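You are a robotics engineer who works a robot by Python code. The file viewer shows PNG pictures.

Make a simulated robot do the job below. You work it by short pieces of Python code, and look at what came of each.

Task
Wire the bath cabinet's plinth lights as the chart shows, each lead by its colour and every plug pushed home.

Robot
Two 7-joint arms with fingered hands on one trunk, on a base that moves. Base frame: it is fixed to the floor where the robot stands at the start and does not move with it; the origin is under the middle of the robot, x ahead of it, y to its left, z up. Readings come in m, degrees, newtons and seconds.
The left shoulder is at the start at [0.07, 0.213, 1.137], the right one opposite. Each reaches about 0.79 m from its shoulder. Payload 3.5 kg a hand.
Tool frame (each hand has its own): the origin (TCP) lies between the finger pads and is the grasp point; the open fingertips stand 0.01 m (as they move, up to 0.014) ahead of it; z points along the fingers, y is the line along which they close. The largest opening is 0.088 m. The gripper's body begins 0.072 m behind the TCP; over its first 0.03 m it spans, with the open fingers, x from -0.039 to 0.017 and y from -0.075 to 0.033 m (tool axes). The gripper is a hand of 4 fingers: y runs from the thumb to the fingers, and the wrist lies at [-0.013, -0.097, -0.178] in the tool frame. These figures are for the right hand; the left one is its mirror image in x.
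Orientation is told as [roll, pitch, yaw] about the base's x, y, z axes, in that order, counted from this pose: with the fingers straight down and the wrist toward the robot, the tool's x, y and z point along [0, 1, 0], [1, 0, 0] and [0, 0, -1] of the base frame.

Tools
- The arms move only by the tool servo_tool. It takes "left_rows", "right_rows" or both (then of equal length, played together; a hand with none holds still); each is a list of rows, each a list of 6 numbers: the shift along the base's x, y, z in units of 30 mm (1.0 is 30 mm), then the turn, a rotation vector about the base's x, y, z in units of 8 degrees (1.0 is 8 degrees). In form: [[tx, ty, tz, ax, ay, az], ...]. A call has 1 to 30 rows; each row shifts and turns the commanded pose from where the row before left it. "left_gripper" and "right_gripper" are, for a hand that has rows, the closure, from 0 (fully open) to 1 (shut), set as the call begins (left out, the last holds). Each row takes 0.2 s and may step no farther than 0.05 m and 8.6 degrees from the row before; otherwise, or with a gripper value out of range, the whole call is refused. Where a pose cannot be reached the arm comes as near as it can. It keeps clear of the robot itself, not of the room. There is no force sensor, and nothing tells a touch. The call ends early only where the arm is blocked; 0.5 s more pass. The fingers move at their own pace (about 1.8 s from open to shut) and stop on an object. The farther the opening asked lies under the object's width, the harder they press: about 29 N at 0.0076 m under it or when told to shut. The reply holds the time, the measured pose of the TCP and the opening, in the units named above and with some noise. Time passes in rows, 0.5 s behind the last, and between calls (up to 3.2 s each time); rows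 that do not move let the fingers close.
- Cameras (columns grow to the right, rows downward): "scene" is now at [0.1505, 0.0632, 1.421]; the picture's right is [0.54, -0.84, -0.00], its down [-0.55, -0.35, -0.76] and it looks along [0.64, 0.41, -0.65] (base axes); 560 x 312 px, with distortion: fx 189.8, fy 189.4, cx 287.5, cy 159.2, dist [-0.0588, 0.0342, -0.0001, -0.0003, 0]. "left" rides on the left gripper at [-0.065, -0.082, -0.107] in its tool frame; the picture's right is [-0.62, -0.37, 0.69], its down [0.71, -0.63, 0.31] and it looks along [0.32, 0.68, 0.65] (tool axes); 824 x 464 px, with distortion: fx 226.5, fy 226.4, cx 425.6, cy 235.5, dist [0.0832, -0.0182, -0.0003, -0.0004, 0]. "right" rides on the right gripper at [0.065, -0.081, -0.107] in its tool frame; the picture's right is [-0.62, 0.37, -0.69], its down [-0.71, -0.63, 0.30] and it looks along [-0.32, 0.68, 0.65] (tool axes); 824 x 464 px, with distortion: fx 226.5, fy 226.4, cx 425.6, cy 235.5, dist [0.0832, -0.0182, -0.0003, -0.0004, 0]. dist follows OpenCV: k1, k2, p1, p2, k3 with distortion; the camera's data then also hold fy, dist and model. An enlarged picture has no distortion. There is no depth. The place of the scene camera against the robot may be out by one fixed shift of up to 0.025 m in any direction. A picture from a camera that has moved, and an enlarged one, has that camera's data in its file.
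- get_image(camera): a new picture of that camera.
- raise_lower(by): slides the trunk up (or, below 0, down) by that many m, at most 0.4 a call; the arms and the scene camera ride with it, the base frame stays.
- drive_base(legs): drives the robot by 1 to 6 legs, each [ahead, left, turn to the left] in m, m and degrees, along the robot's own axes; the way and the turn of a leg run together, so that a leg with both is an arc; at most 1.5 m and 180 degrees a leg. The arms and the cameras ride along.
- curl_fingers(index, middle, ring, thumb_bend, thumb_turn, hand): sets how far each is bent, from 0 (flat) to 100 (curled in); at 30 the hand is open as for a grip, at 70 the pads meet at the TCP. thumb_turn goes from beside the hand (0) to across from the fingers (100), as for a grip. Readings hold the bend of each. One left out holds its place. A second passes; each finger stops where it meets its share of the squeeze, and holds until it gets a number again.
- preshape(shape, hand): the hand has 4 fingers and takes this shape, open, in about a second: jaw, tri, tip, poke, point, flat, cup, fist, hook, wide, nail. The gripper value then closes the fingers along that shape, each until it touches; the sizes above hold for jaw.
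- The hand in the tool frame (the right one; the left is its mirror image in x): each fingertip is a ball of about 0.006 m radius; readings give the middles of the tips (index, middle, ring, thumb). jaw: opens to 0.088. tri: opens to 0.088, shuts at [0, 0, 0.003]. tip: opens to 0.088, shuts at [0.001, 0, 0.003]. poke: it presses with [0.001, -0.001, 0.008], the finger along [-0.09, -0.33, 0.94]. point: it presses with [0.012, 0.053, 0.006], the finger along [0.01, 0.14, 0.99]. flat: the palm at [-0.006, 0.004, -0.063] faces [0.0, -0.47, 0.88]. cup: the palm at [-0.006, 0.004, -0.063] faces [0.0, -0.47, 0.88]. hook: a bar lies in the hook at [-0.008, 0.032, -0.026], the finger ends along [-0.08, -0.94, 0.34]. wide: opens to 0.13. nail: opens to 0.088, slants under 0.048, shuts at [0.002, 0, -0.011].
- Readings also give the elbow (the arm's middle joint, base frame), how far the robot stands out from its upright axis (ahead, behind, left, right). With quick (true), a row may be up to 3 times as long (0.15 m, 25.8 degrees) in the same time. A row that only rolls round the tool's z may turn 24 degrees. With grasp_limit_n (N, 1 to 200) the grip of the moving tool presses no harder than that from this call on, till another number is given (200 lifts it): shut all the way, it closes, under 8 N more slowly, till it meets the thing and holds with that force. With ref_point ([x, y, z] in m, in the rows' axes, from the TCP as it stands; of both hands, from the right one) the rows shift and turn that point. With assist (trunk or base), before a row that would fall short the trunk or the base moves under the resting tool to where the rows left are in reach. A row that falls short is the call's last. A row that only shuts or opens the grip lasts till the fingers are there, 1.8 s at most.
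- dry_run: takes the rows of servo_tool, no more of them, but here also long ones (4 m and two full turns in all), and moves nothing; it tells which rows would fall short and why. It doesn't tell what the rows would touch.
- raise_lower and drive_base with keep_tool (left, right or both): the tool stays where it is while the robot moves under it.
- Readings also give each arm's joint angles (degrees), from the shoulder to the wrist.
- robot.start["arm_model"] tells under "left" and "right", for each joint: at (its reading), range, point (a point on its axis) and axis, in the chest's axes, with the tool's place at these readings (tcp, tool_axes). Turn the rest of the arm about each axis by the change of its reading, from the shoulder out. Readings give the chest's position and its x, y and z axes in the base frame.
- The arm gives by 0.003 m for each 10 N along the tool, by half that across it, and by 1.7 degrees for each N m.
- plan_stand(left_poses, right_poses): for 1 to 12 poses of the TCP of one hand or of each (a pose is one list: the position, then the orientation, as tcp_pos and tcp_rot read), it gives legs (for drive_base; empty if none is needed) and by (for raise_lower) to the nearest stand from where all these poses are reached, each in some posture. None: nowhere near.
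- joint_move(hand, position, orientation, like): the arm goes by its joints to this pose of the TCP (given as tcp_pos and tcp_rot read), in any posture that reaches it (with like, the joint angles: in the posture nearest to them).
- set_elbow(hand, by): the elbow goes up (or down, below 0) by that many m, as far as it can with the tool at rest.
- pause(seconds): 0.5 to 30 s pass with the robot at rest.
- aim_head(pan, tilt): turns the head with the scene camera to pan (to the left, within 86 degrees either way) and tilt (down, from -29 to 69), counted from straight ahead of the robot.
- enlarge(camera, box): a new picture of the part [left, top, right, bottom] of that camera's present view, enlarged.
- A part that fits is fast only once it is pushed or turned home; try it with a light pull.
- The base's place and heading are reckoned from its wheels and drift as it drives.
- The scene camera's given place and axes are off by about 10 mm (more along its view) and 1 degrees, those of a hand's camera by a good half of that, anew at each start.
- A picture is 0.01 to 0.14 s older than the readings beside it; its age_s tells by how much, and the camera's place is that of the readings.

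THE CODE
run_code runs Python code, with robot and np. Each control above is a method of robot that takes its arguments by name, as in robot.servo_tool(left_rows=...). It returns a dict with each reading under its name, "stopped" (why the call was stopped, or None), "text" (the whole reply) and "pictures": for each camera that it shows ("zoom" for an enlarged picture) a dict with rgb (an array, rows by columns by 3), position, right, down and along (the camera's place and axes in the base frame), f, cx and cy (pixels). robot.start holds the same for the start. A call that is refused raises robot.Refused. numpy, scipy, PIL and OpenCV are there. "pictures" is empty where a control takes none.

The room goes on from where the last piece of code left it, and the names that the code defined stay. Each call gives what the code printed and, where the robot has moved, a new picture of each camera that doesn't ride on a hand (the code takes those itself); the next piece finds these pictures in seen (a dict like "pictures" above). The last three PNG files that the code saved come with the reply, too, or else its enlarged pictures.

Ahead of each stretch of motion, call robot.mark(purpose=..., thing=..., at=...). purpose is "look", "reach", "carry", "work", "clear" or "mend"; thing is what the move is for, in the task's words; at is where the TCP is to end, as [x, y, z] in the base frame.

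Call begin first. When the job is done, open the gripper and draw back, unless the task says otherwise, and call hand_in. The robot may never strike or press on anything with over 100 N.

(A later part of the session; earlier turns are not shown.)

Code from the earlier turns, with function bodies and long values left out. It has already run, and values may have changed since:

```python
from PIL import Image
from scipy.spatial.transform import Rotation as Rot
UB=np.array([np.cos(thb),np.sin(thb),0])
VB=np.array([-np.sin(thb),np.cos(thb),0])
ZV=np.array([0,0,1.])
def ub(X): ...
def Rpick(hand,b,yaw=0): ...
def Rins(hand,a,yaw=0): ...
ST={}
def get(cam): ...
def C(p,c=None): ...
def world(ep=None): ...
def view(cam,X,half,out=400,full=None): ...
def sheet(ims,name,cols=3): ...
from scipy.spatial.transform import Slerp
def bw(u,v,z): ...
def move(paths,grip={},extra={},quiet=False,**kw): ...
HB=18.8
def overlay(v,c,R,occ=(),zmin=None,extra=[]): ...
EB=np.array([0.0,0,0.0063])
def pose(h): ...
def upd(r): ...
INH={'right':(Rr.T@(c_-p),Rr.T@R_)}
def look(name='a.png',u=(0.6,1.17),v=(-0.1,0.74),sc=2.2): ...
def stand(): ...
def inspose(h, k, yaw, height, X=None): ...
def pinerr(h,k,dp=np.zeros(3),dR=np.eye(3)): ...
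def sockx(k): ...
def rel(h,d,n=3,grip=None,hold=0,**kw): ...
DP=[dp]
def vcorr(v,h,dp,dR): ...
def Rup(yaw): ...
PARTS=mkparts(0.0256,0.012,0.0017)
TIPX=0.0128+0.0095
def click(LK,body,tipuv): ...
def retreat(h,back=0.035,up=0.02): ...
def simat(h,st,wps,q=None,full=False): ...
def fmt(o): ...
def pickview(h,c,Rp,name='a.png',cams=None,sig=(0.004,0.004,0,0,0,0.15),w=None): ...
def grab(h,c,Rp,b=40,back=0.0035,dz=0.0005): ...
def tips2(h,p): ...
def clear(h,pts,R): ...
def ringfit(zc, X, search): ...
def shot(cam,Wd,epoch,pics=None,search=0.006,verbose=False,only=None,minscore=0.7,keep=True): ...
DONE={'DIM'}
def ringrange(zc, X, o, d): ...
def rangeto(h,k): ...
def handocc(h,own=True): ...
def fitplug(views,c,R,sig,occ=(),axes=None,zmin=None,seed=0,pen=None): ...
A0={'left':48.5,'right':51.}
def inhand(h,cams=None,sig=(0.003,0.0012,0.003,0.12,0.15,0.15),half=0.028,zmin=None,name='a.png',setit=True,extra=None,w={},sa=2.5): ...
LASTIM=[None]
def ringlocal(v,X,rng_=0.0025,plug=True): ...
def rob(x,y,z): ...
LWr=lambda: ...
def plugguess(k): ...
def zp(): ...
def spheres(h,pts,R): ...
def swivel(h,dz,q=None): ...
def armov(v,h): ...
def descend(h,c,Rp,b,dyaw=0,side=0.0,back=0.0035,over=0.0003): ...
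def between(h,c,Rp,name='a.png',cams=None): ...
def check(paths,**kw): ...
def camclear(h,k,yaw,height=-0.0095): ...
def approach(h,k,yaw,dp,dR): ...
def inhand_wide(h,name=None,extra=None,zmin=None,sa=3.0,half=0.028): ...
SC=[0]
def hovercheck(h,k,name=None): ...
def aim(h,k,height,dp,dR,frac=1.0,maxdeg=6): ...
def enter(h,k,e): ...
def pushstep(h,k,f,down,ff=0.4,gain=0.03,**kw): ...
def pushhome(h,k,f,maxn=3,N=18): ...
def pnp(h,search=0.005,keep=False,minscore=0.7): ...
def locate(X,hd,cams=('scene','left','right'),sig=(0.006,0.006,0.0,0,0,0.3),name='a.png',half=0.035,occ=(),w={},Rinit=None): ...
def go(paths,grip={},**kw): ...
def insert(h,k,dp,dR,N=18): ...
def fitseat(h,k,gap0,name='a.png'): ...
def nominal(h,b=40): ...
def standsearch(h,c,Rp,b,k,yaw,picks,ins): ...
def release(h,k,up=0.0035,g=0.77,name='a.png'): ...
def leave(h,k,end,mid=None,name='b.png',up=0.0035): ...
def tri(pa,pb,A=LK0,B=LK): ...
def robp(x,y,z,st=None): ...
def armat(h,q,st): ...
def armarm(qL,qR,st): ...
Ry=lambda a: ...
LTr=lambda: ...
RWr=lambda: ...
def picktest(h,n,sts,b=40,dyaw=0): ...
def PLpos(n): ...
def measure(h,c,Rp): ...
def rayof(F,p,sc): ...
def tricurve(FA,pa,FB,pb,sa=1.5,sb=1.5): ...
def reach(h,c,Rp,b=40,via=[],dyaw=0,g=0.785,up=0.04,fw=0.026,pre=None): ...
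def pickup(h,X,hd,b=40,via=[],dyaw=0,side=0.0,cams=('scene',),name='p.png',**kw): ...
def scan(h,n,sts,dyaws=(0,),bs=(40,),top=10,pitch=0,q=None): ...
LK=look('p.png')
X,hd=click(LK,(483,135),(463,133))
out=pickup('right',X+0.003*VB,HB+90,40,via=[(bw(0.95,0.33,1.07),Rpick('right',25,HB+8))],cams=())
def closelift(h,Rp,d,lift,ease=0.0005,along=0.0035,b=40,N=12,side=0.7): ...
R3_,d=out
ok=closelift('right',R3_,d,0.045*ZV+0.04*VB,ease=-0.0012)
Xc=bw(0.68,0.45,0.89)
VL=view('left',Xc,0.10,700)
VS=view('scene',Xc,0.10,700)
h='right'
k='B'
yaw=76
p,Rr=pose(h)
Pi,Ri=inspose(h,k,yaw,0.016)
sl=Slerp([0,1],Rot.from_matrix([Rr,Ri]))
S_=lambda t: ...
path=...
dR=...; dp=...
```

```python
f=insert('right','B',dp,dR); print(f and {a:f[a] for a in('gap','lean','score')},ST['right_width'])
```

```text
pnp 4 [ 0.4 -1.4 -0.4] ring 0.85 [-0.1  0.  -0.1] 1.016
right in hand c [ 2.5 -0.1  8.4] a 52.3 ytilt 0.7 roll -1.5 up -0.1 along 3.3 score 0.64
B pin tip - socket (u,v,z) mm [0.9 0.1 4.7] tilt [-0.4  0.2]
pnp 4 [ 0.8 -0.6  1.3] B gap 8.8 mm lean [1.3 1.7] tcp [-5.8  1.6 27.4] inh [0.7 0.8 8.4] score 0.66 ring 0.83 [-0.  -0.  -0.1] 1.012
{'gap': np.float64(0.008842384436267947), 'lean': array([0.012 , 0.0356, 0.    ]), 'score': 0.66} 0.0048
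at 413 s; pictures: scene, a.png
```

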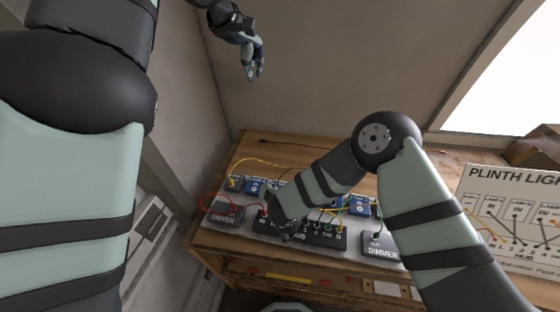

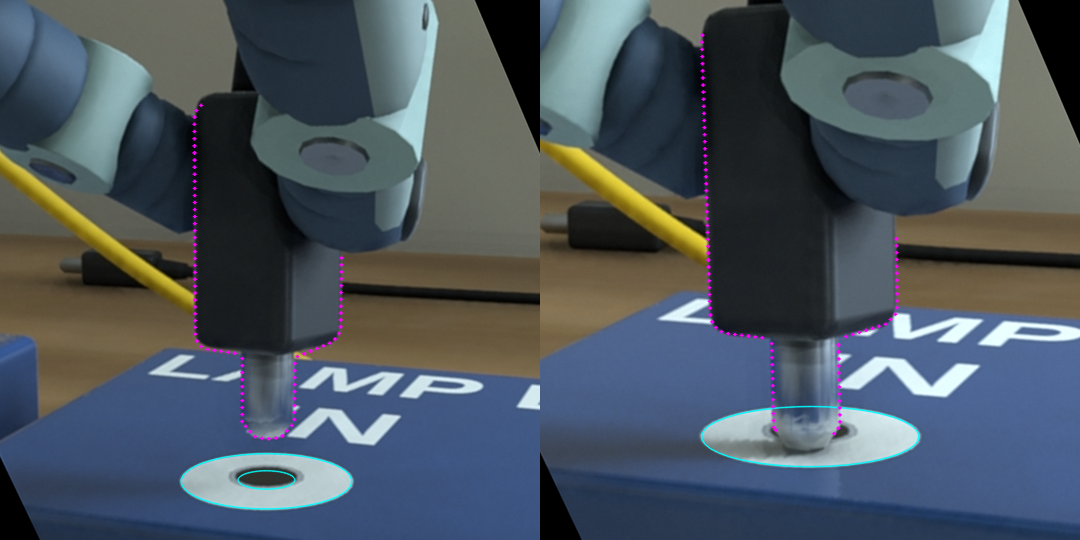

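```python
X=world()['B']; dp_,dR_,n=pnp('right')
sheet([view('right',X-dp_+[0,0,0.003],0.009,540)],'p.png',1); cam=C(get('right'))['position']; print(ub(cam+dp_-X))
```

```text
pnp 4 [ 0.8 -0.6  1.3] [-0.1433 -0.0454  0.0428]
at 413 s; pictures: p.png
```

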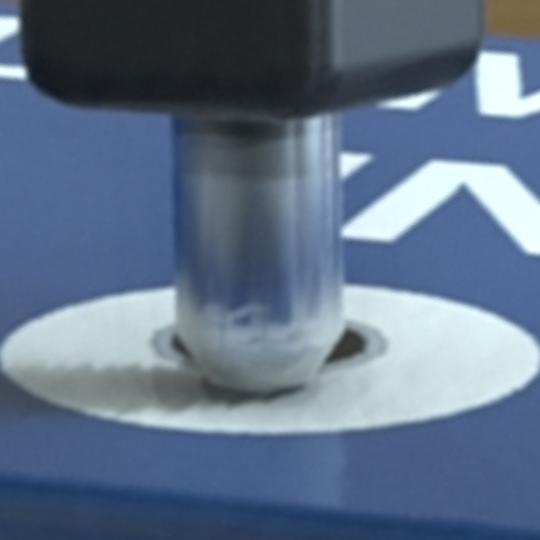

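```python
def viewdir(h,k):
    vd=world()[k]-C(get(h))['position']; vd[2]=0; return vd/np.linalg.norm(vd)
def enter(h,k,e):
    e=e-0.0014*viewdir(h,k)
    rows=[np.r_[(-e*[1,1,0]-(e[2]-0.002)*ZV*0.999)/0.03,0,0,0].tolist()]+[[0,0,-0.003/0.03,0,0,0]]*2
    upd(robot.servo_tool(**{h+'_rows':rows})); return fitseat(h,k,0.007,name=None)
vd=viewdir('right','B'); rt_=np.cross(vd,ZV)
robot.mark(purpose='mend',thing='plug into LAMP B IN',at=(pose('right')[0]+0.0033*vd).tolist())
upd(robot.servo_tool(right_rows=[np.r_[r/0.03,0,0,0].tolist() for r in (0.005*ZV+0.0005*vd,0.0028*vd+0.0004*rt_,-0.003*ZV,-0.003*ZV)]))
f=fitseat('right','B',0.007,name=None); ims=[f['im']]
if f['gap']<0.0082 and f['score']>0.5:
    robot.mark(purpose='work',thing='plug into LAMP B IN',at=(pose('right')[0]-0.008*ZV).tolist())
    f,i2=pushhome('right','B',f,maxn=3); ims+=i2
sheet(ims,'p.png',len(ims)); print({a:f[a] for a in('gap','lean','score')})
```

```text
pnp 4 [ 0.4 -1.   0.1] B gap 9.9 mm lean [0.4 3.9] tcp [-2.6  2.6 27.4] inh [ 1.9 -0.4  5.2] score 0.34 ring 0.82 [-0.   0.1 -0. ] 1.012
{'gap': np.float64(0.0098569725669857), 'lean': array([-0.0147,  0.0666,  0.    ]), 'score': 0.34}
at 414 s; pictures: scene, p.png
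```

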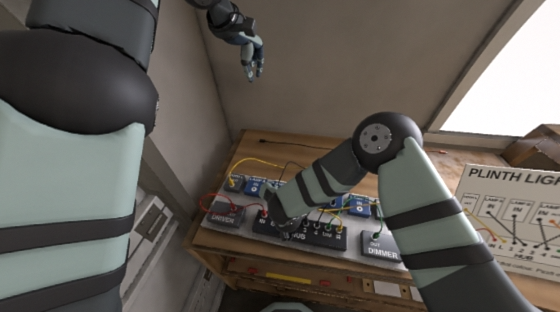

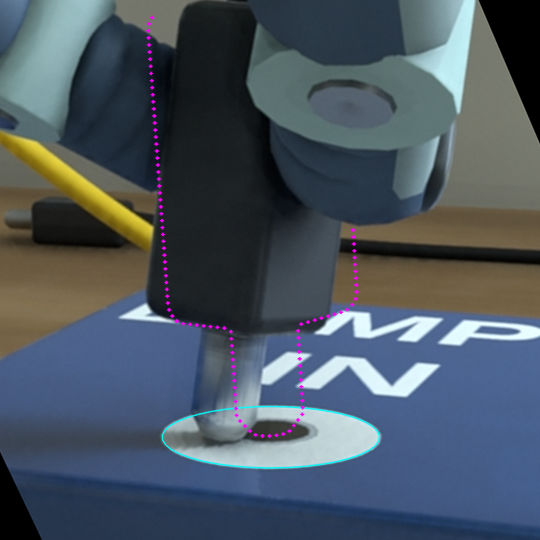

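```python
rel('right',0.006*ZV,2); dp,dR,e=hovercheck('right','B','p.png'); print(ST['right_width'],ST['right_fingertips'])
f_=get('right'); Image.fromarray(f_['rgb']).resize((1236,696),Image.LANCZOS).save('b.png'); LK=look('c.png')
```

```text
pnp 4 [-0.  -1.2 -0. ] ring 0.85 [-0.   0.  -0.1] 1.012
right in hand c [2.6 0.5 7.8] a 54.6 ytilt 9.8 roll 1.5 up 0.3 along 3.0 score 0.62
B pin tip - socket (u,v,z) mm [1.8 5.1 2.6] tilt [-0.4  9.6]
0.0048 [[0.0016, 0.009, 0.0039], [-0.0071, -0.0016, -0.0487], [-0.0208, -0.0038, -0.0558], [0.0021, -0.0113, 0.0032]]
at 416 s; pictures: scene, p.png, b.png, c.png
```

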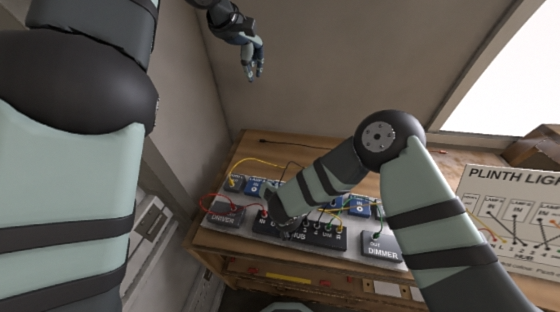

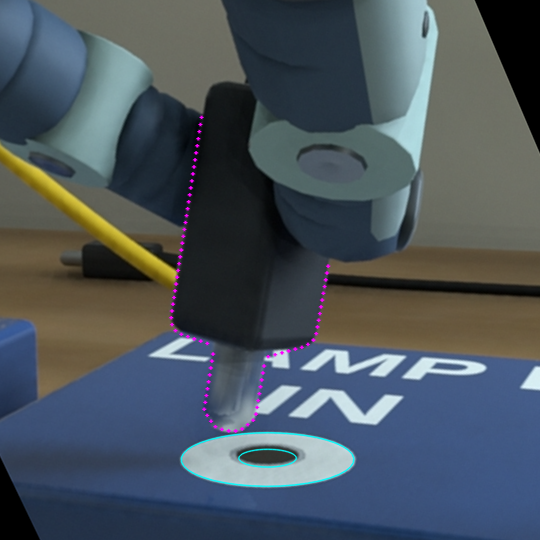

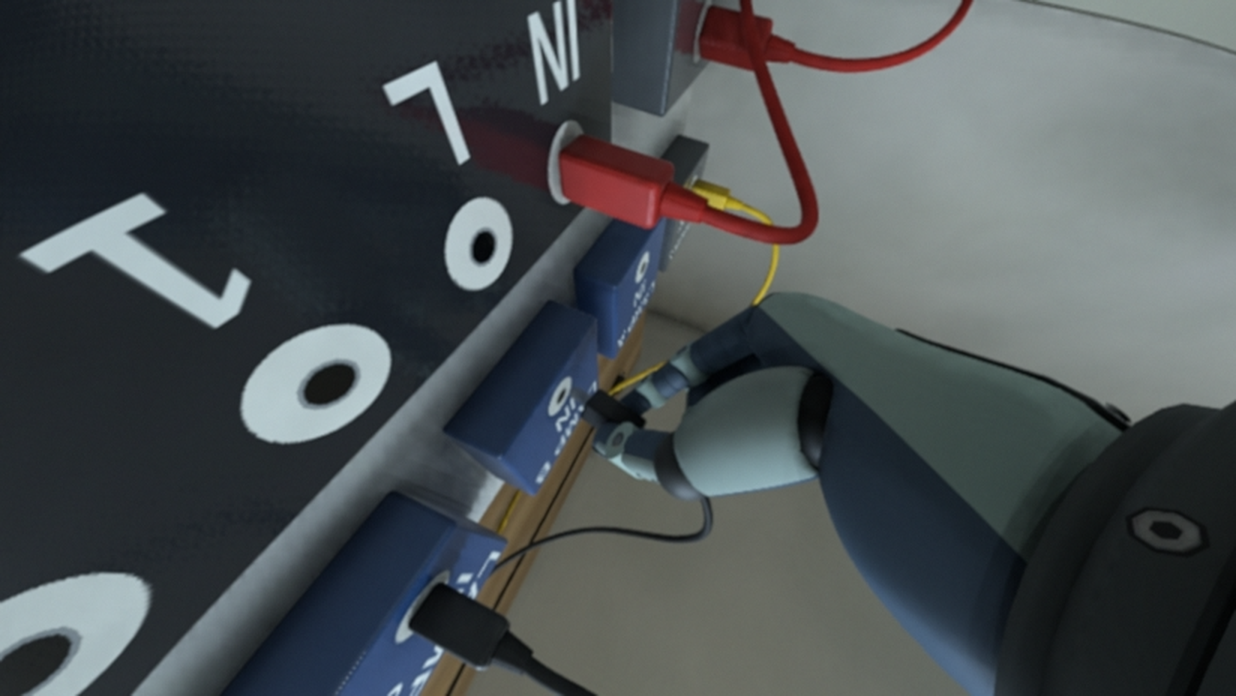

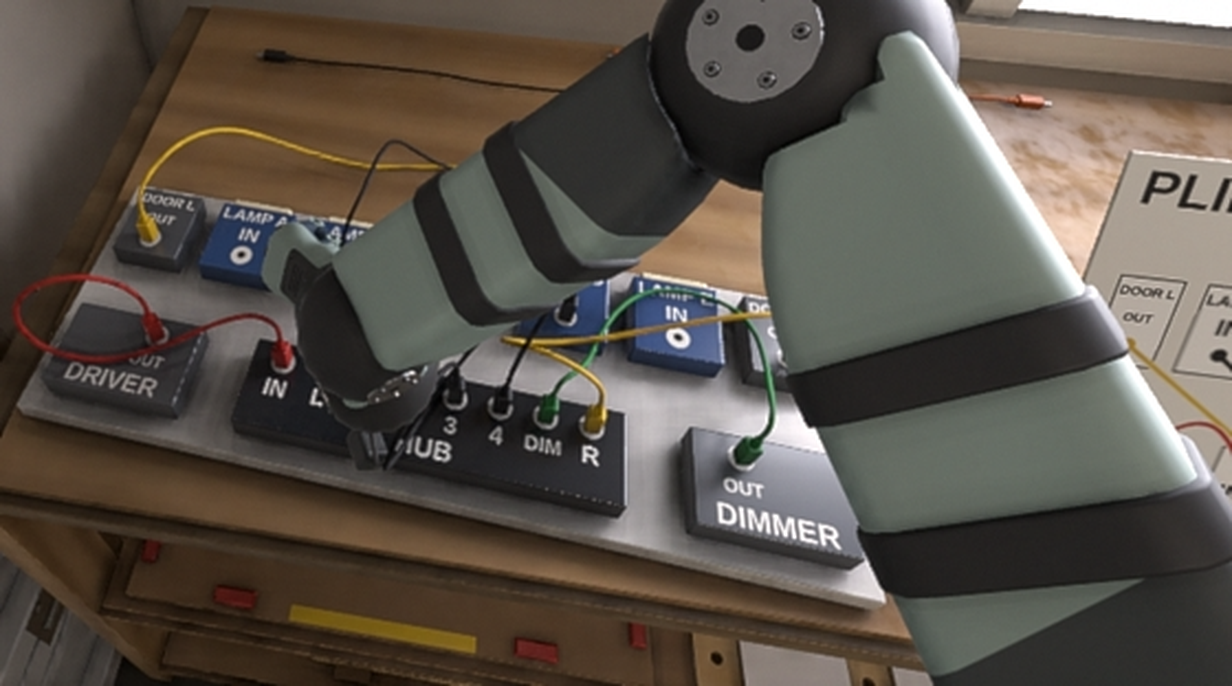

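```python
f=insert('right','B',dp,dR); print(f and {a:f[a] for a in('gap','lean','score')},ST['right_width'])
```

```text
pnp 4 [ 1.  -0.5 -0.1] ring 0.86 [-0.   0.  -0.1] 1.016
right in hand c [2.8 0.6 8.1] a 50.2 ytilt 9.6 roll 0.1 up 0.4 along 3.3 score 0.63
B pin tip - socket (u,v,z) mm [ 1.9 -0.3  3.1] tilt [4.  3.6]
pnp 5 [ 1.6 -1.1  0.8] B gap 8.7 mm lean [2.1 0.6] tcp [-5.   0.5 26.5] inh [0.3 0.9 7.8] score 0.64 ring 0.82 [-0.   0.  -0.1] 1.012
{'gap': np.float64(0.008729774903660004), 'lean': array([0.0305, 0.0222, 0.    ]), 'score': 0.64} 0.0061
at 418 s; pictures: scene, a.png
```

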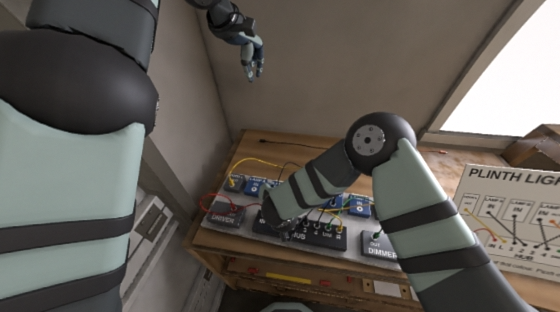

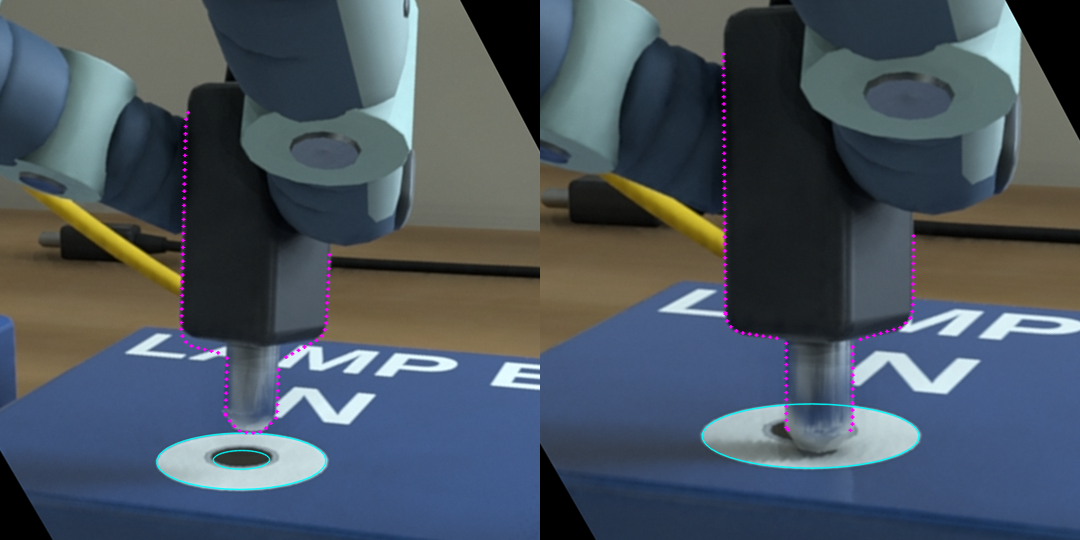

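```python
vd=viewdir('right','B'); rt_=np.cross(vd,ZV)
robot.mark(purpose='mend',thing='plug into LAMP B IN',at=(pose('right')[0]+0.004*vd).tolist())
upd(robot.servo_tool(right_rows=[np.r_[r/0.03,0,0,0].tolist() for r in (0.004*ZV+0.0005*vd,0.0033*vd-0.0005*rt_)]))
h='right'; k='B'; A0[h]=57
def hovercheck(h,k,name=None,sa=7):
    dp,dR,n=pnp(h,keep=True); X=world()[k]
    v=vcorr(view(h,X-dp+[0,0,0.006],0.02,500),h,dp,dR); sh,rs_,scl=ringlocal(v,X,plug=False)
    if rs_>0.3: dp=dp+sh
    DP[0]=dp; print('ring %.2f'%rs_,(sh*1000).round(1),round(scl,3))
    inhand_wide(h,name=name,extra=sockx(k),sa=sa)
    e=pinerr(h,k,dp,dR); return dp,dR,e
dp,dR,e=hovercheck(h,k); sheet([LASTIM[0],view('right',X-dp+[0,0,0.004],0.009,540)],'p.png',2)
```

```text
pnp 4 [-0.8 -0.3  0.6] ring 0.81 [-0.  0. -0.] 1.012
right in hand c [1.8 0.1 7.4] a 59.2 ytilt 1.1 roll -1.6 up 0.0 along 2.1 score 0.68
B pin tip - socket (u,v,z) mm [-0.  -1.3  1.7] tilt [-6.8 -2.6]
at 419 s; pictures: scene, p.png
```

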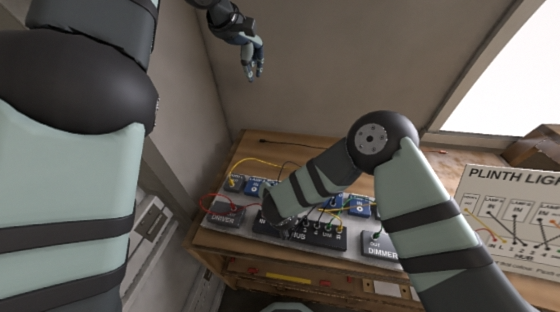

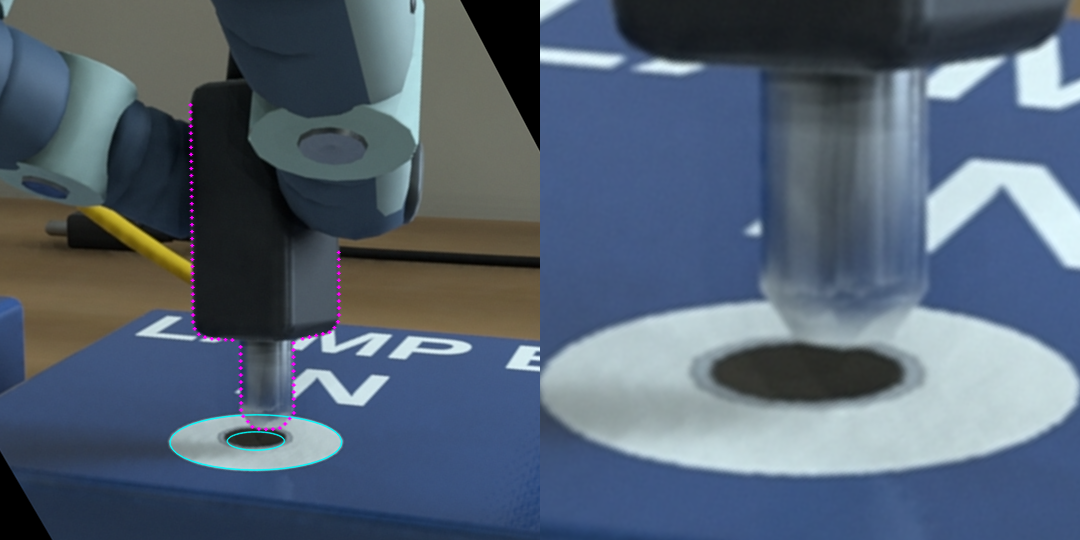

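```python
robot.mark(purpose='work',thing='plug into LAMP B IN',at=(pose('right')[0]-0.012*ZV).tolist())
f=enter(h,k,e+0.0009*vd); sheet([f['im'],view('right',X-dp+[0,0,0.004],0.009,540)],'p.png',2)
```

```text
pnp 4 [ 0.1 -1.7  0.3] B gap 8.8 mm lean [3.5 3.1] tcp [-2.3  3.6 25.7] inh [ 1.  -0.8  5.6] score 0.65 ring 0.83 [-0.1  0.1 -0.1] 1.012
at 420 s; pictures: scene, p.png
```

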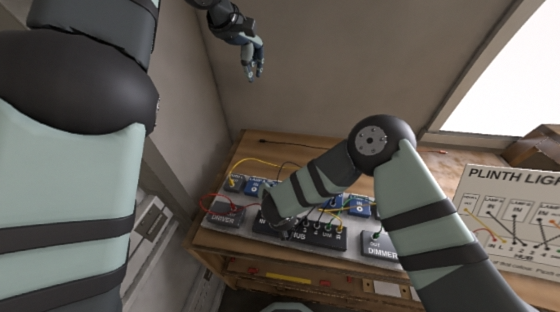

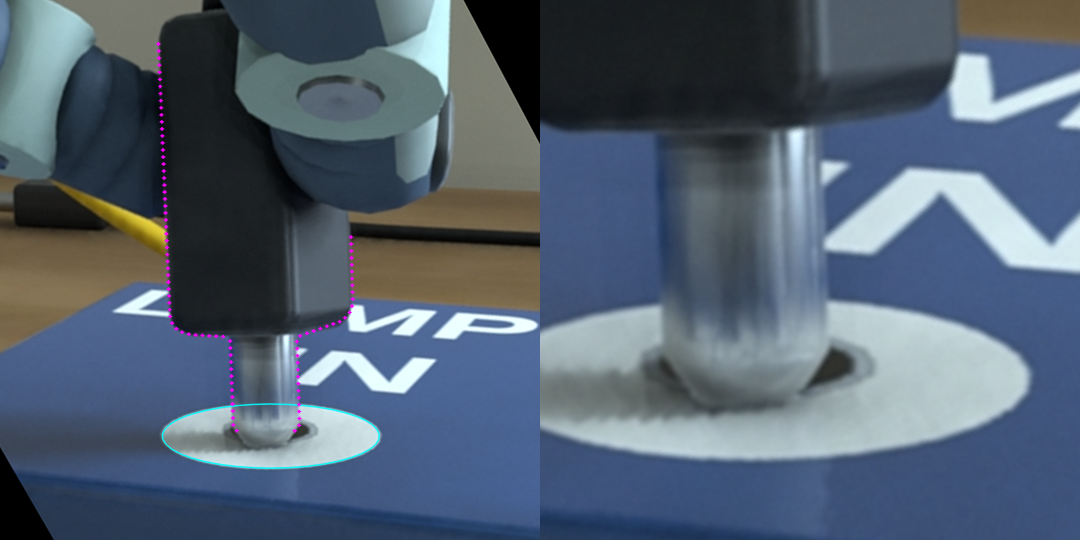

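```python
def fitcontact(h,k):
    global PARTS
    X=world()[k]; dp,dR,n=pnp(h,minscore=0.6); v=vcorr(view(h,X-dp+[0,0,0.014],0.022,540),h,dp,dR)
    sh,rs_,scl=ringlocal(v,X)
    if rs_>0.2: v['position']=v['position']+sh; dp=dp+sh
    occ=[(o+dp,r) for o,r in handocc(h)]; vd=viewdir(h,k); ax=np.cross(ZV,vd)
    yaw0=np.degrees(np.arctan2(pose(h)[1][1,1],pose(h)[1][0,1])); P0_=PARTS; out=[]
    try:
        PARTS=[M-[TIPX,0,0] for M in P0_]
        for pit in (0,8,16):
            R0=Rot.from_rotvec(np.radians(pit)*ax).as_matrix()@Rup(yaw0)
            c,Rp,s_=fitplug([v],X-0.003*vd+[0,0,0.0005],R0,[0.002,0.002,0.0001,0.1,0.1,0.1],occ)
            print(pit,'tip',(ub(c-X)*1000).round(1),'lean',np.degrees(ub(-Rp[:,0])[:2]).round(1),'pinch from axis',((pose(h)[0]+dp+pose(h)[1]@EB-c)@Rp*1000).round(1),'score %.3f'%s_); out.append(overlay(v,c,Rp,occ))
    finally: PARTS=P0_
    return out
ims=fitcontact('right','B'); X=world()['B']
vs=[view(c,X+[0,0,0.012],0.03,540) for c in('left','scene')]; print([v is None for v in vs])
sheet(ims+vs,'p.png',3); print(ST['right_fingertips'])
```

```text
pnp 4 [ 0.1 -1.7  0.3] 0 tip [-5.2 -1.2  0.5] lean [8.  4.4] pinch from axis [-22.4   2.1   4.5] score 0.637
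8 tip [-4.8 -1.1  0.3] lean [9.4 5. ] pinch from axis [-22.7   1.7   3.5] score 0.644
16 tip [-5.1 -1.3  0.3] lean [13.3  6.4] pinch from axis [-23.    1.1   2.3] score 0.637
[False, False]
[[0.0016, 0.009, 0.0039], [-0.0071, -0.0016, -0.0487], [-0.0208, -0.0038, -0.0558], [-0.0002, -0.0111, 0.0033]]
at 420 s; pictures: p.png
```

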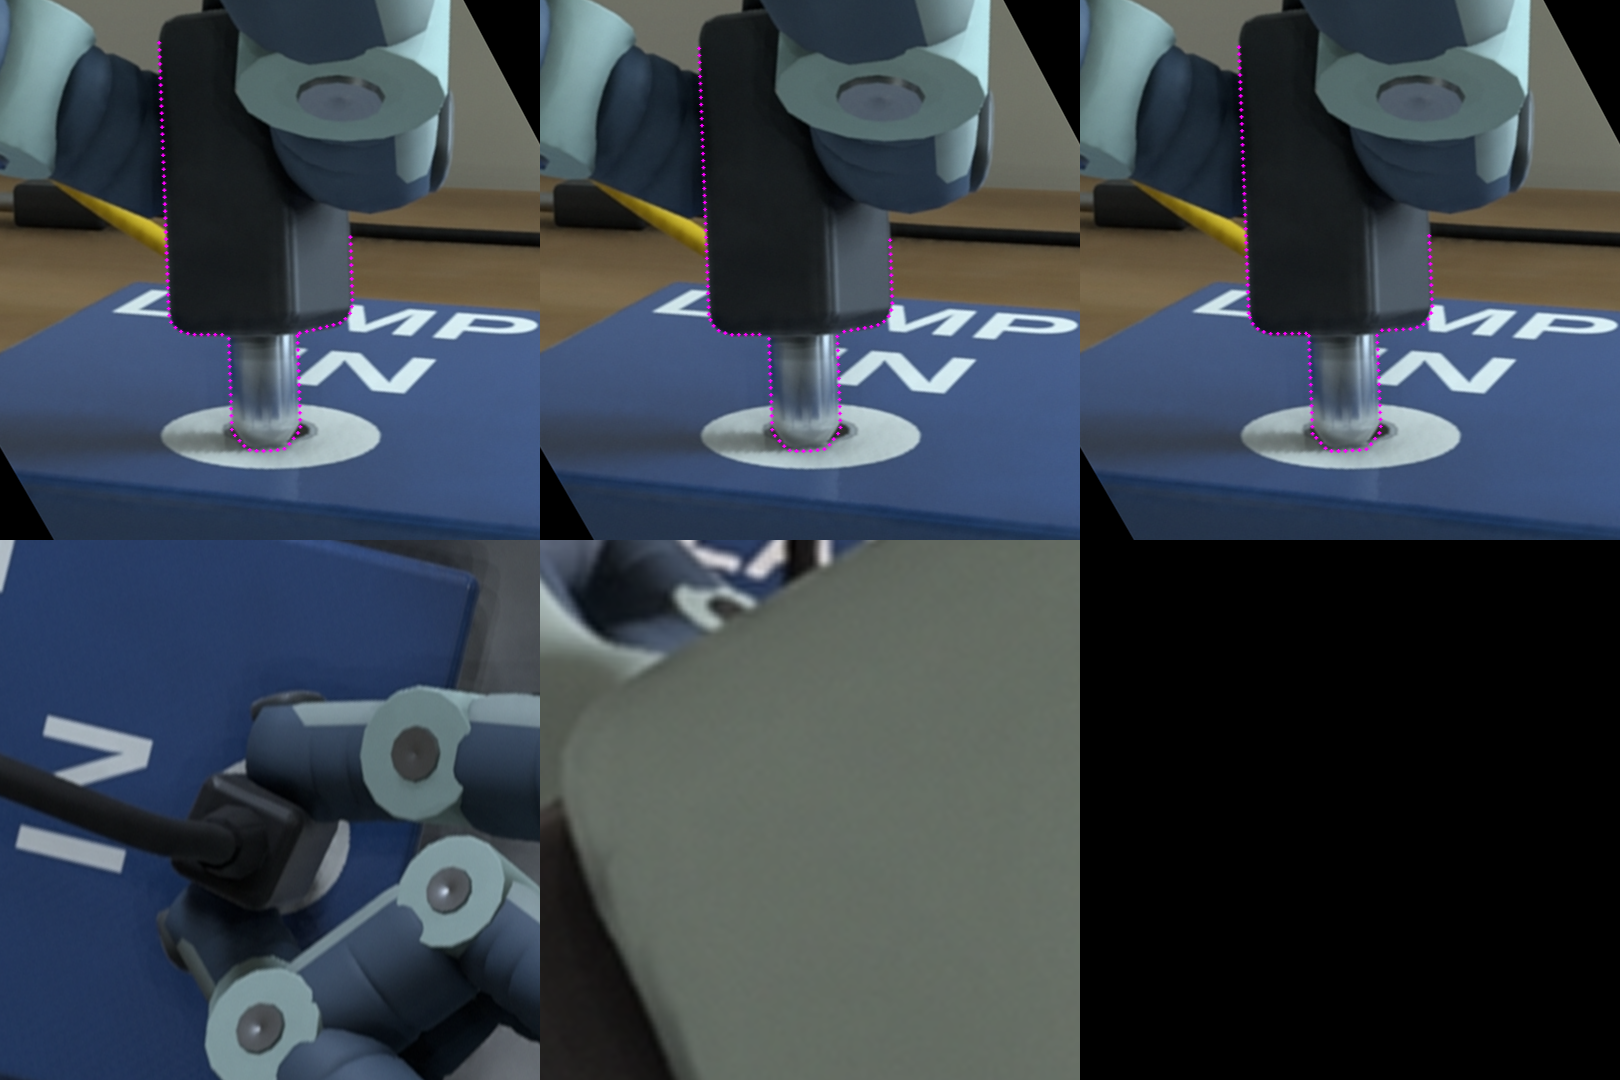

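```python
robot.mark(purpose='mend',thing='plug into LAMP B IN',at=(pose('right')[0]+0.006*vd).tolist())
upd(robot.servo_tool(right_rows=[np.r_[r/0.03,0,0,0].tolist() for r in (0.0045*ZV+0.001*UB,0.0047*UB+0.0013*VB,0*ZV,-0.002*ZV,-0.002*ZV)]))
f=fitseat('right','B',0.007,name=None); sheet([f['im'],view('right',X-dp+[0,0,0.004],0.009,540),view('left',X+[0,0,0.012],0.03,540)],'p.png',3)
```

```text
pnp 4 [-0.5 -1.6  0.2] B gap 6.9 mm lean [0.7 0.9] tcp [ 4.6  5.1 26. ] inh [ 7.3 -4.7  1.5] score 0.50 ring 0.85 [-0.   0.1 -0. ] 1.012
at 421 s; pictures: scene, p.png
```

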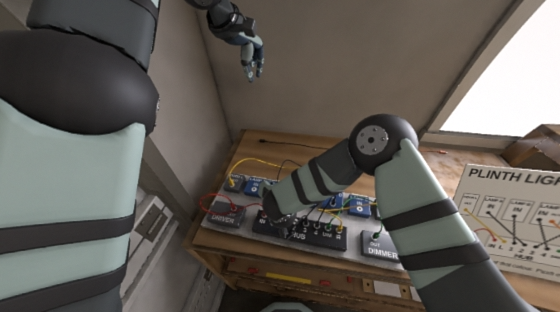

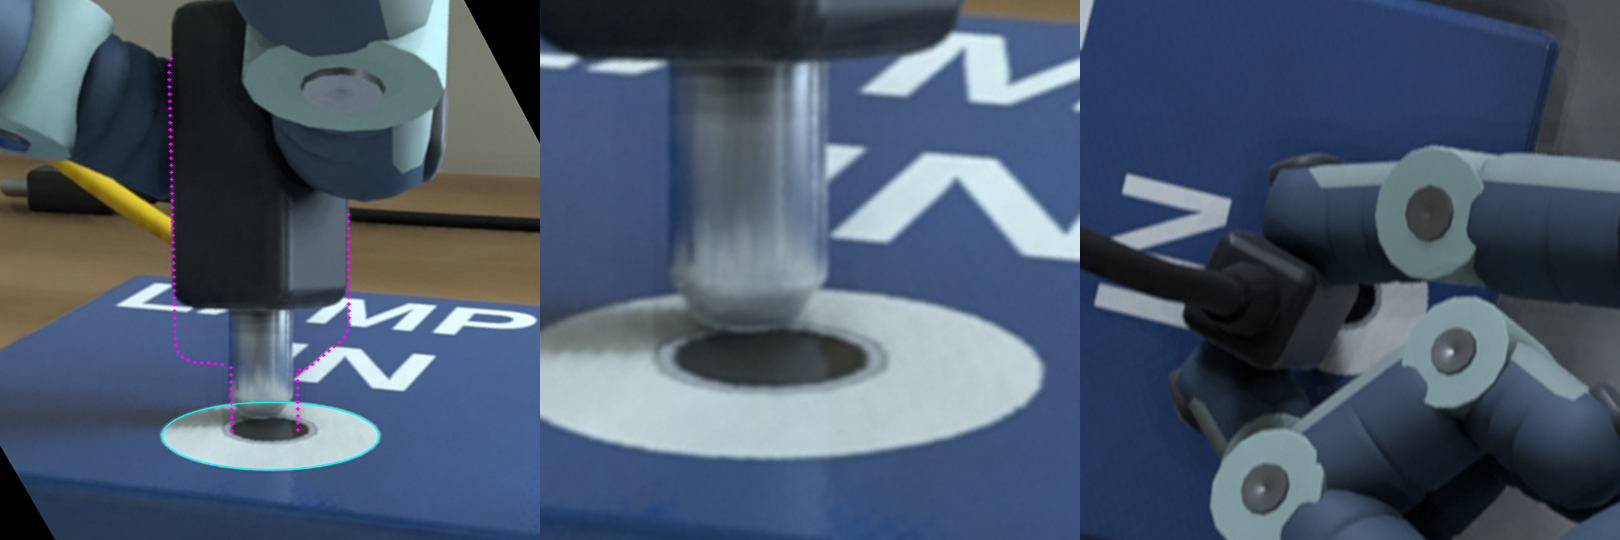

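```python
upd(robot.servo_tool(right_rows=[np.r_[r/0.03,0,0,0].tolist() for r in (0.0015*ZV-0.0015*vd,-0.003*vd+0.0006*rt_)]))
f=fitseat('right','B',0.007,name=None); sheet([f['im'],view('right',X-dp+[0,0,0.004],0.009,540),view('left',X+[0,0,0.012],0.03,540)],'p.png',3)
```

```text
pnp 4 [-0.2 -1.9  0.6] B gap 6.0 mm lean [-1.3 -2.4] tcp [ 0.2  2.  26.6] inh [ 6.4 -2.1  4.9] score 0.53 ring 0.83 [-0.   0.1 -0. ] 1.012
at 422 s; pictures: scene, p.png
```

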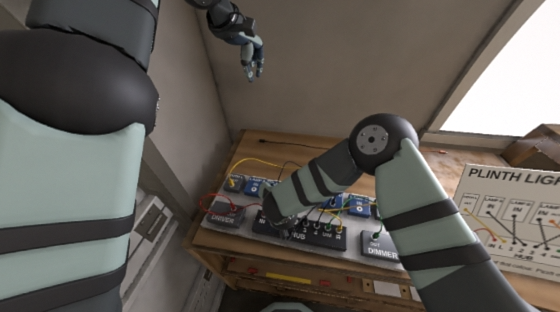

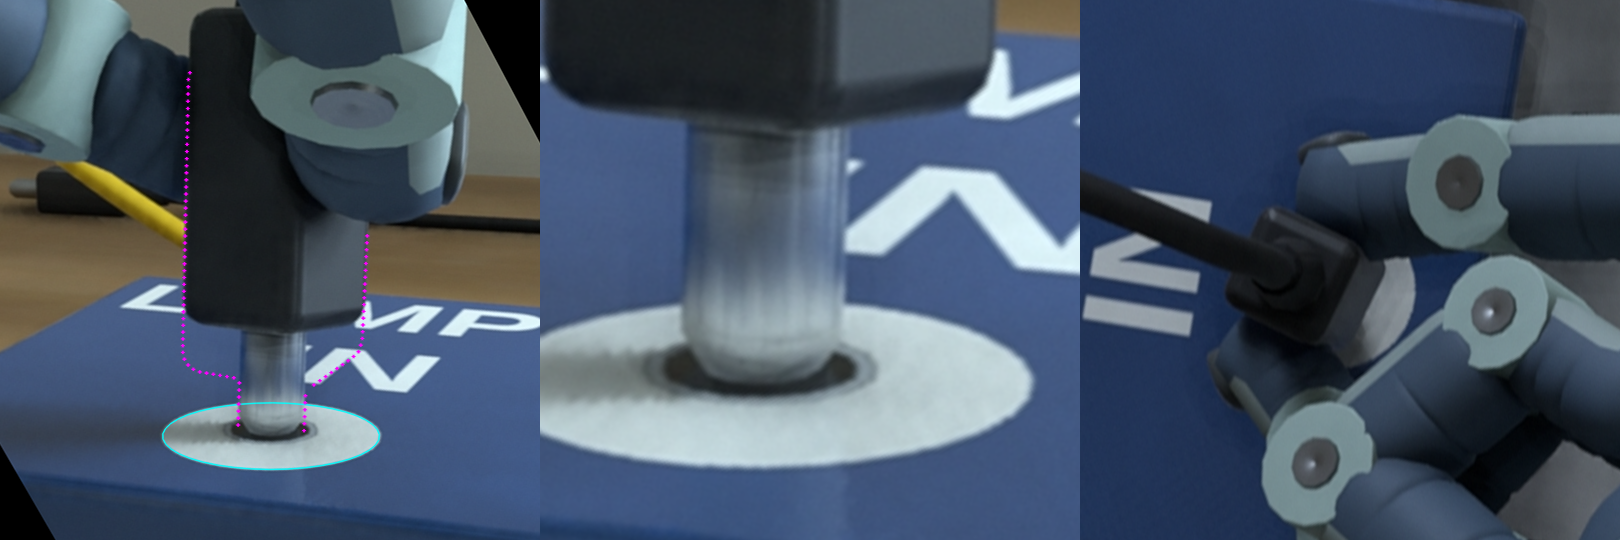

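```python
robot.mark(purpose='work',thing='plug into LAMP B IN',at=(pose('right')[0]-0.009*ZV-0.0045*vd).tolist())
upd(robot.servo_tool(right_rows=[np.r_[r/0.03,0,0,0].tolist() for r in (-0.002*ZV-0.0005*vd,-0.001*ZV-0.002*UB-0.0006*VB,-0.001*ZV-0.0017*UB-0.0006*VB)]))
f=fitseat('right','B',0.007,name=None); sheet([f['im'],view('right',X-dp+[0,0,0.004],0.009,540),view('left',X+[0,0,0.012],0.03,540)],'p.png',3)
```

```text
pnp 5 [-0.2 -1.2 -1. ] B gap 7.0 mm lean [0.8 0.2] tcp [-3.7  1.3 23.7] inh [0.7 0.2 5.7] score 0.65 ring 0.81 [-0.1  0.1 -0. ] 1.012
at 423 s; pictures: scene, p.png
```

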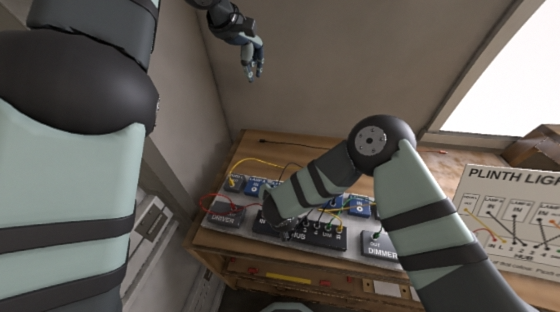

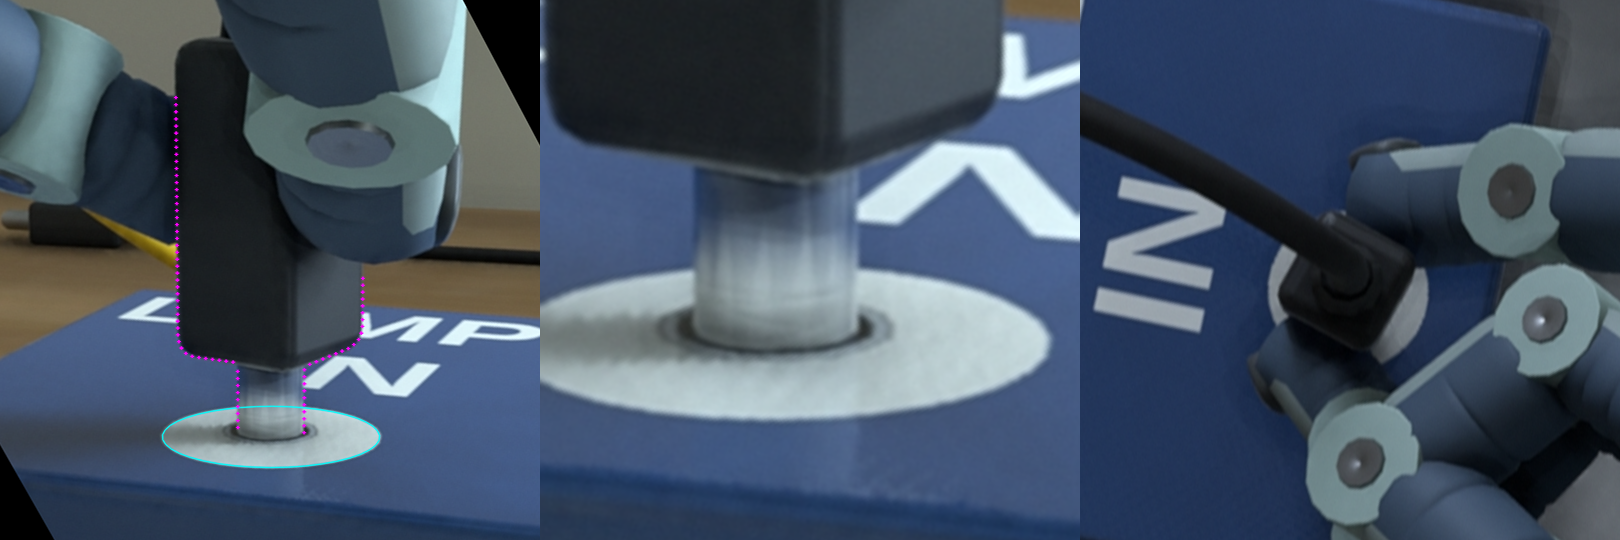

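```python
print(ub(C(get('right'))['position']-X))
f,ims=pushhome('right','B',f,maxn=3)
if 0.0007<f['gap']<0.002: f=pushstep('right','B',f,0.002,ff=0.2,gain=0.015); ims.append(f['im'])
sheet(ims,'p.png',len(ims)); print({a:f[a] for a in('gap','lean','score')})
```

```text
[-0.1406 -0.0435  0.0441]
  step [-0.5 -1.2 -5.2]
pnp 5 [ 0.1 -1.7  0.5] B gap 5.1 mm lean [-1.7  1.2] tcp [-5.4  1.1 21.3] inh [-0.3  0.9  5.9] score 0.66 ring 0.80 [-0.1  0.1 -0.1] 1.012
  step [ 0.3 -1.9 -3.3]
pnp 5 [ 0.8 -1.7  0.2] B gap 2.2 mm lean [-0.2 -0.2] tcp [-4.7 -0.  18.3] inh [-0.2  1.2  5.6] score 0.67 ring 0.76 [-0.   0.  -0.1] 1.008
  step [-0.2 -1.1 -3. ]
pnp 3 [ 2.1 -1.6  0.7] B gap 0.4 mm lean [ 1.7 -0.7] tcp [-4.  -0.2 16.1] inh [-0.3  1.2  5.2] score 0.66 ring 0.75 [-0.   0.1 -0. ] 1.008
{'gap': np.float64(0.00039989035084309066), 'lean': array([ 0.0319, -0.0021,  0.    ]), 'score': 0.66}
at 425 s; pictures: scene, p.png
```

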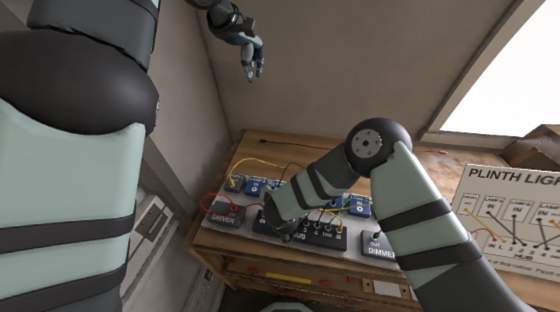

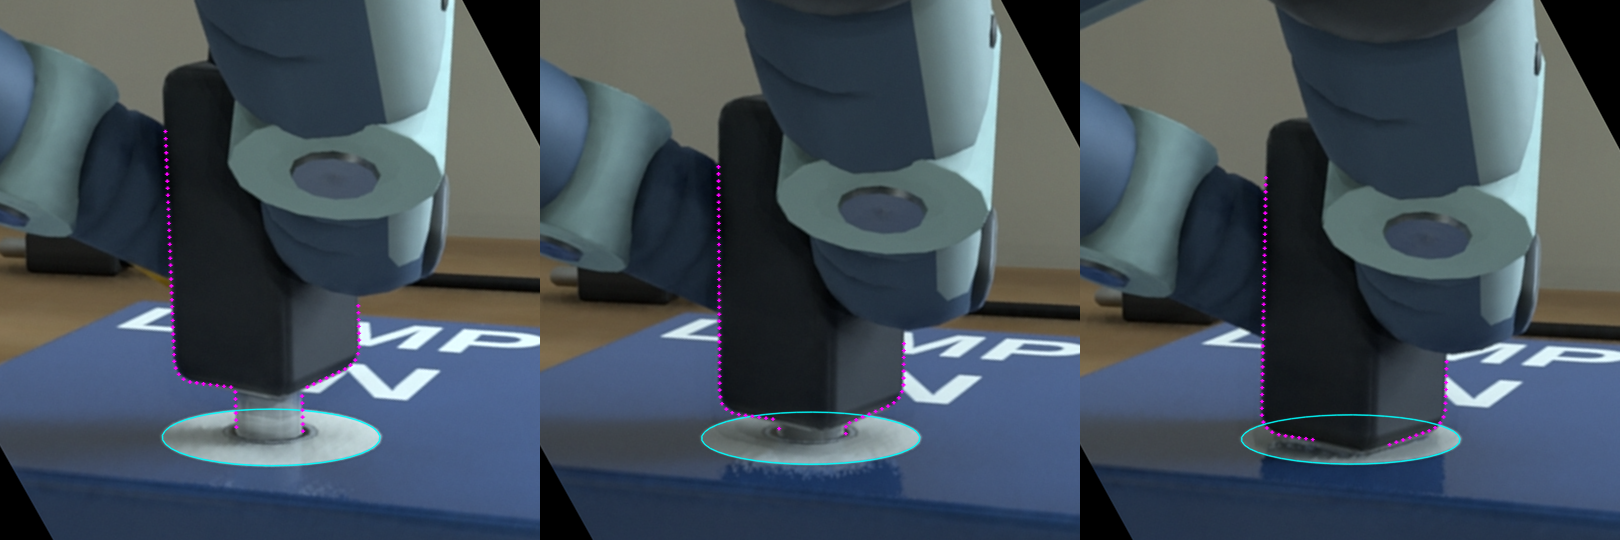

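```python
f=release(h,k,up=0.005,name='b.png'); assert f['gap']<0.0011; DONE.add(k)
rt=retreat(h,0.016,0.022)
go({h:[rt,(rt[0]+[0,0,0.06]+0.008*VB,rt[1])]}); LK=look('p.png')
f_=get(h); Image.fromarray(f_['rgb']).resize((1236,696),Image.LANCZOS).save('c.png')
```

```text
pnp 4 [-0.3 -1.2  0.2] B gap 0.4 mm lean [ 0.8 -0. ] tcp [-4.9 -0.7 15.1] inh [-1.6  2.   5. ] score 0.72 ring 0.74 [-0.1  0.1 -0. ] 1.008
right n 5 err 0.0002 margin 10 end q [124. -10.  59. 113.  58.  38. -54.] {'wall': 0.245, 'back': 0.436, 'chart': 0.317, 'board': 0.023}
arm-arm 0.108 | every row is in reach | OK
at 428 s; pictures: scene, b.png, p.png, c.png
```

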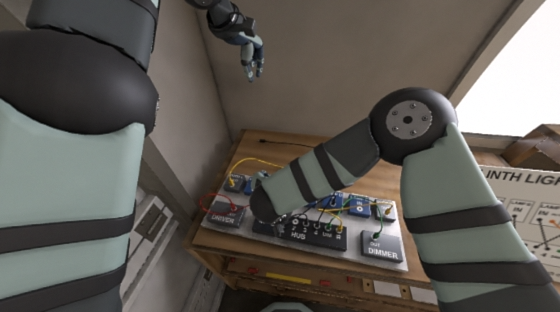

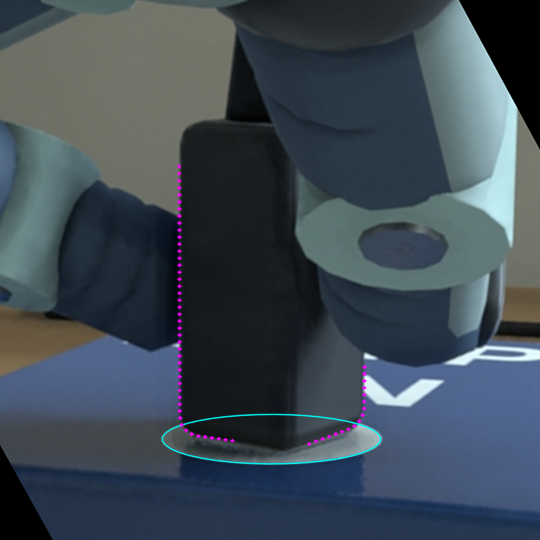

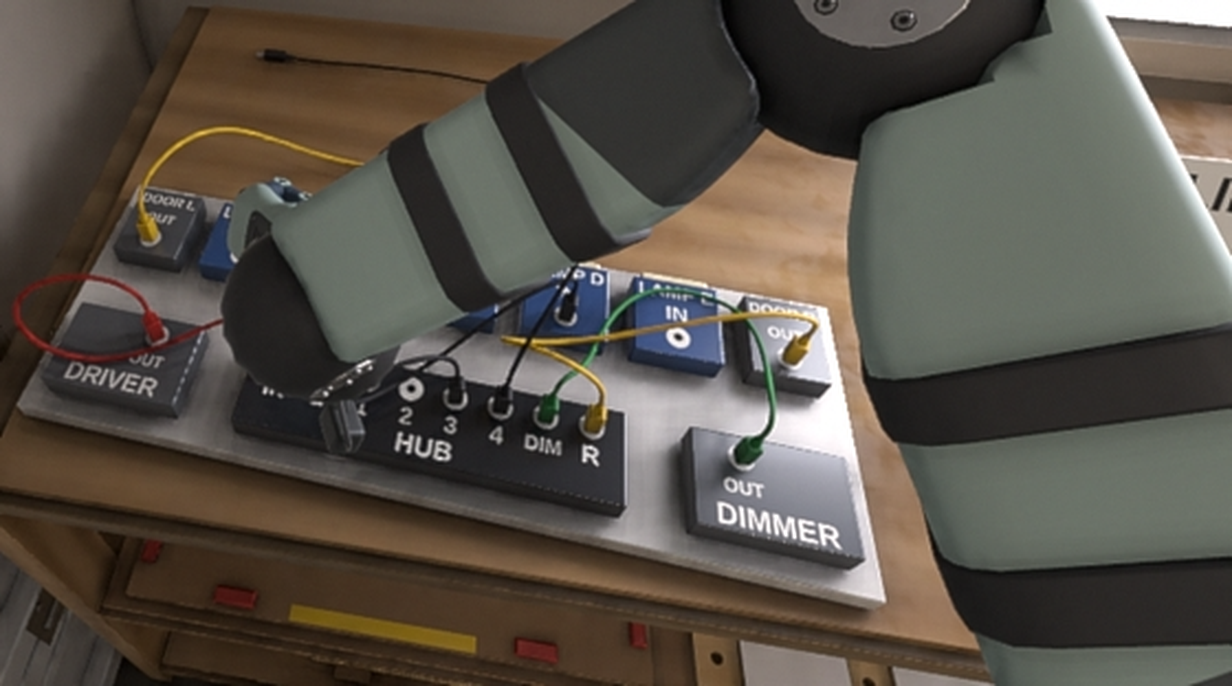

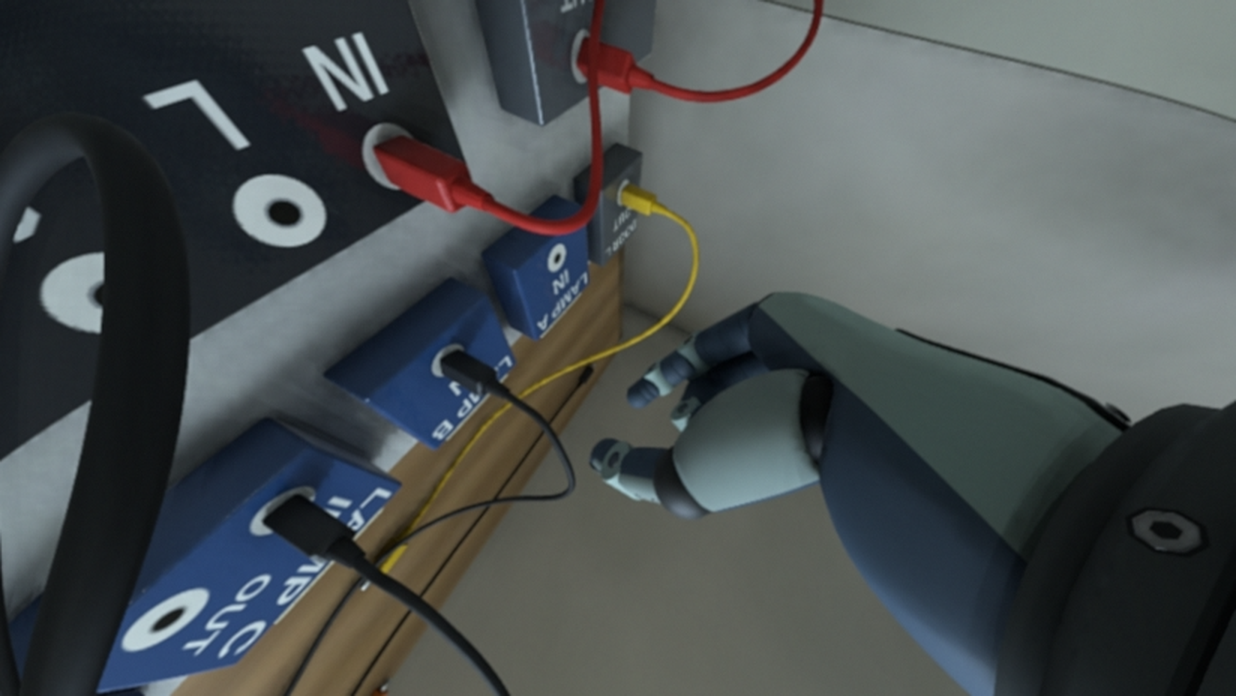

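```python
go({h:[(bw(0.78,0.48,1.08),Rins('right',25,HB+52)),(bw(0.84,0.36,1.14),Rins('right',10,HB+32)),RWr()]}); LK=look('p.png')
```

```text
right n 18 err 0.0001 margin 13 end q [140.  47.  63.  83.  71. -16. -62.] {'wall': 0.246, 'back': 0.275, 'chart': 0.204, 'board': 0.112}
arm-arm 0.073 | every row is in reach | OK
at 433 s; pictures: scene, p.png
```

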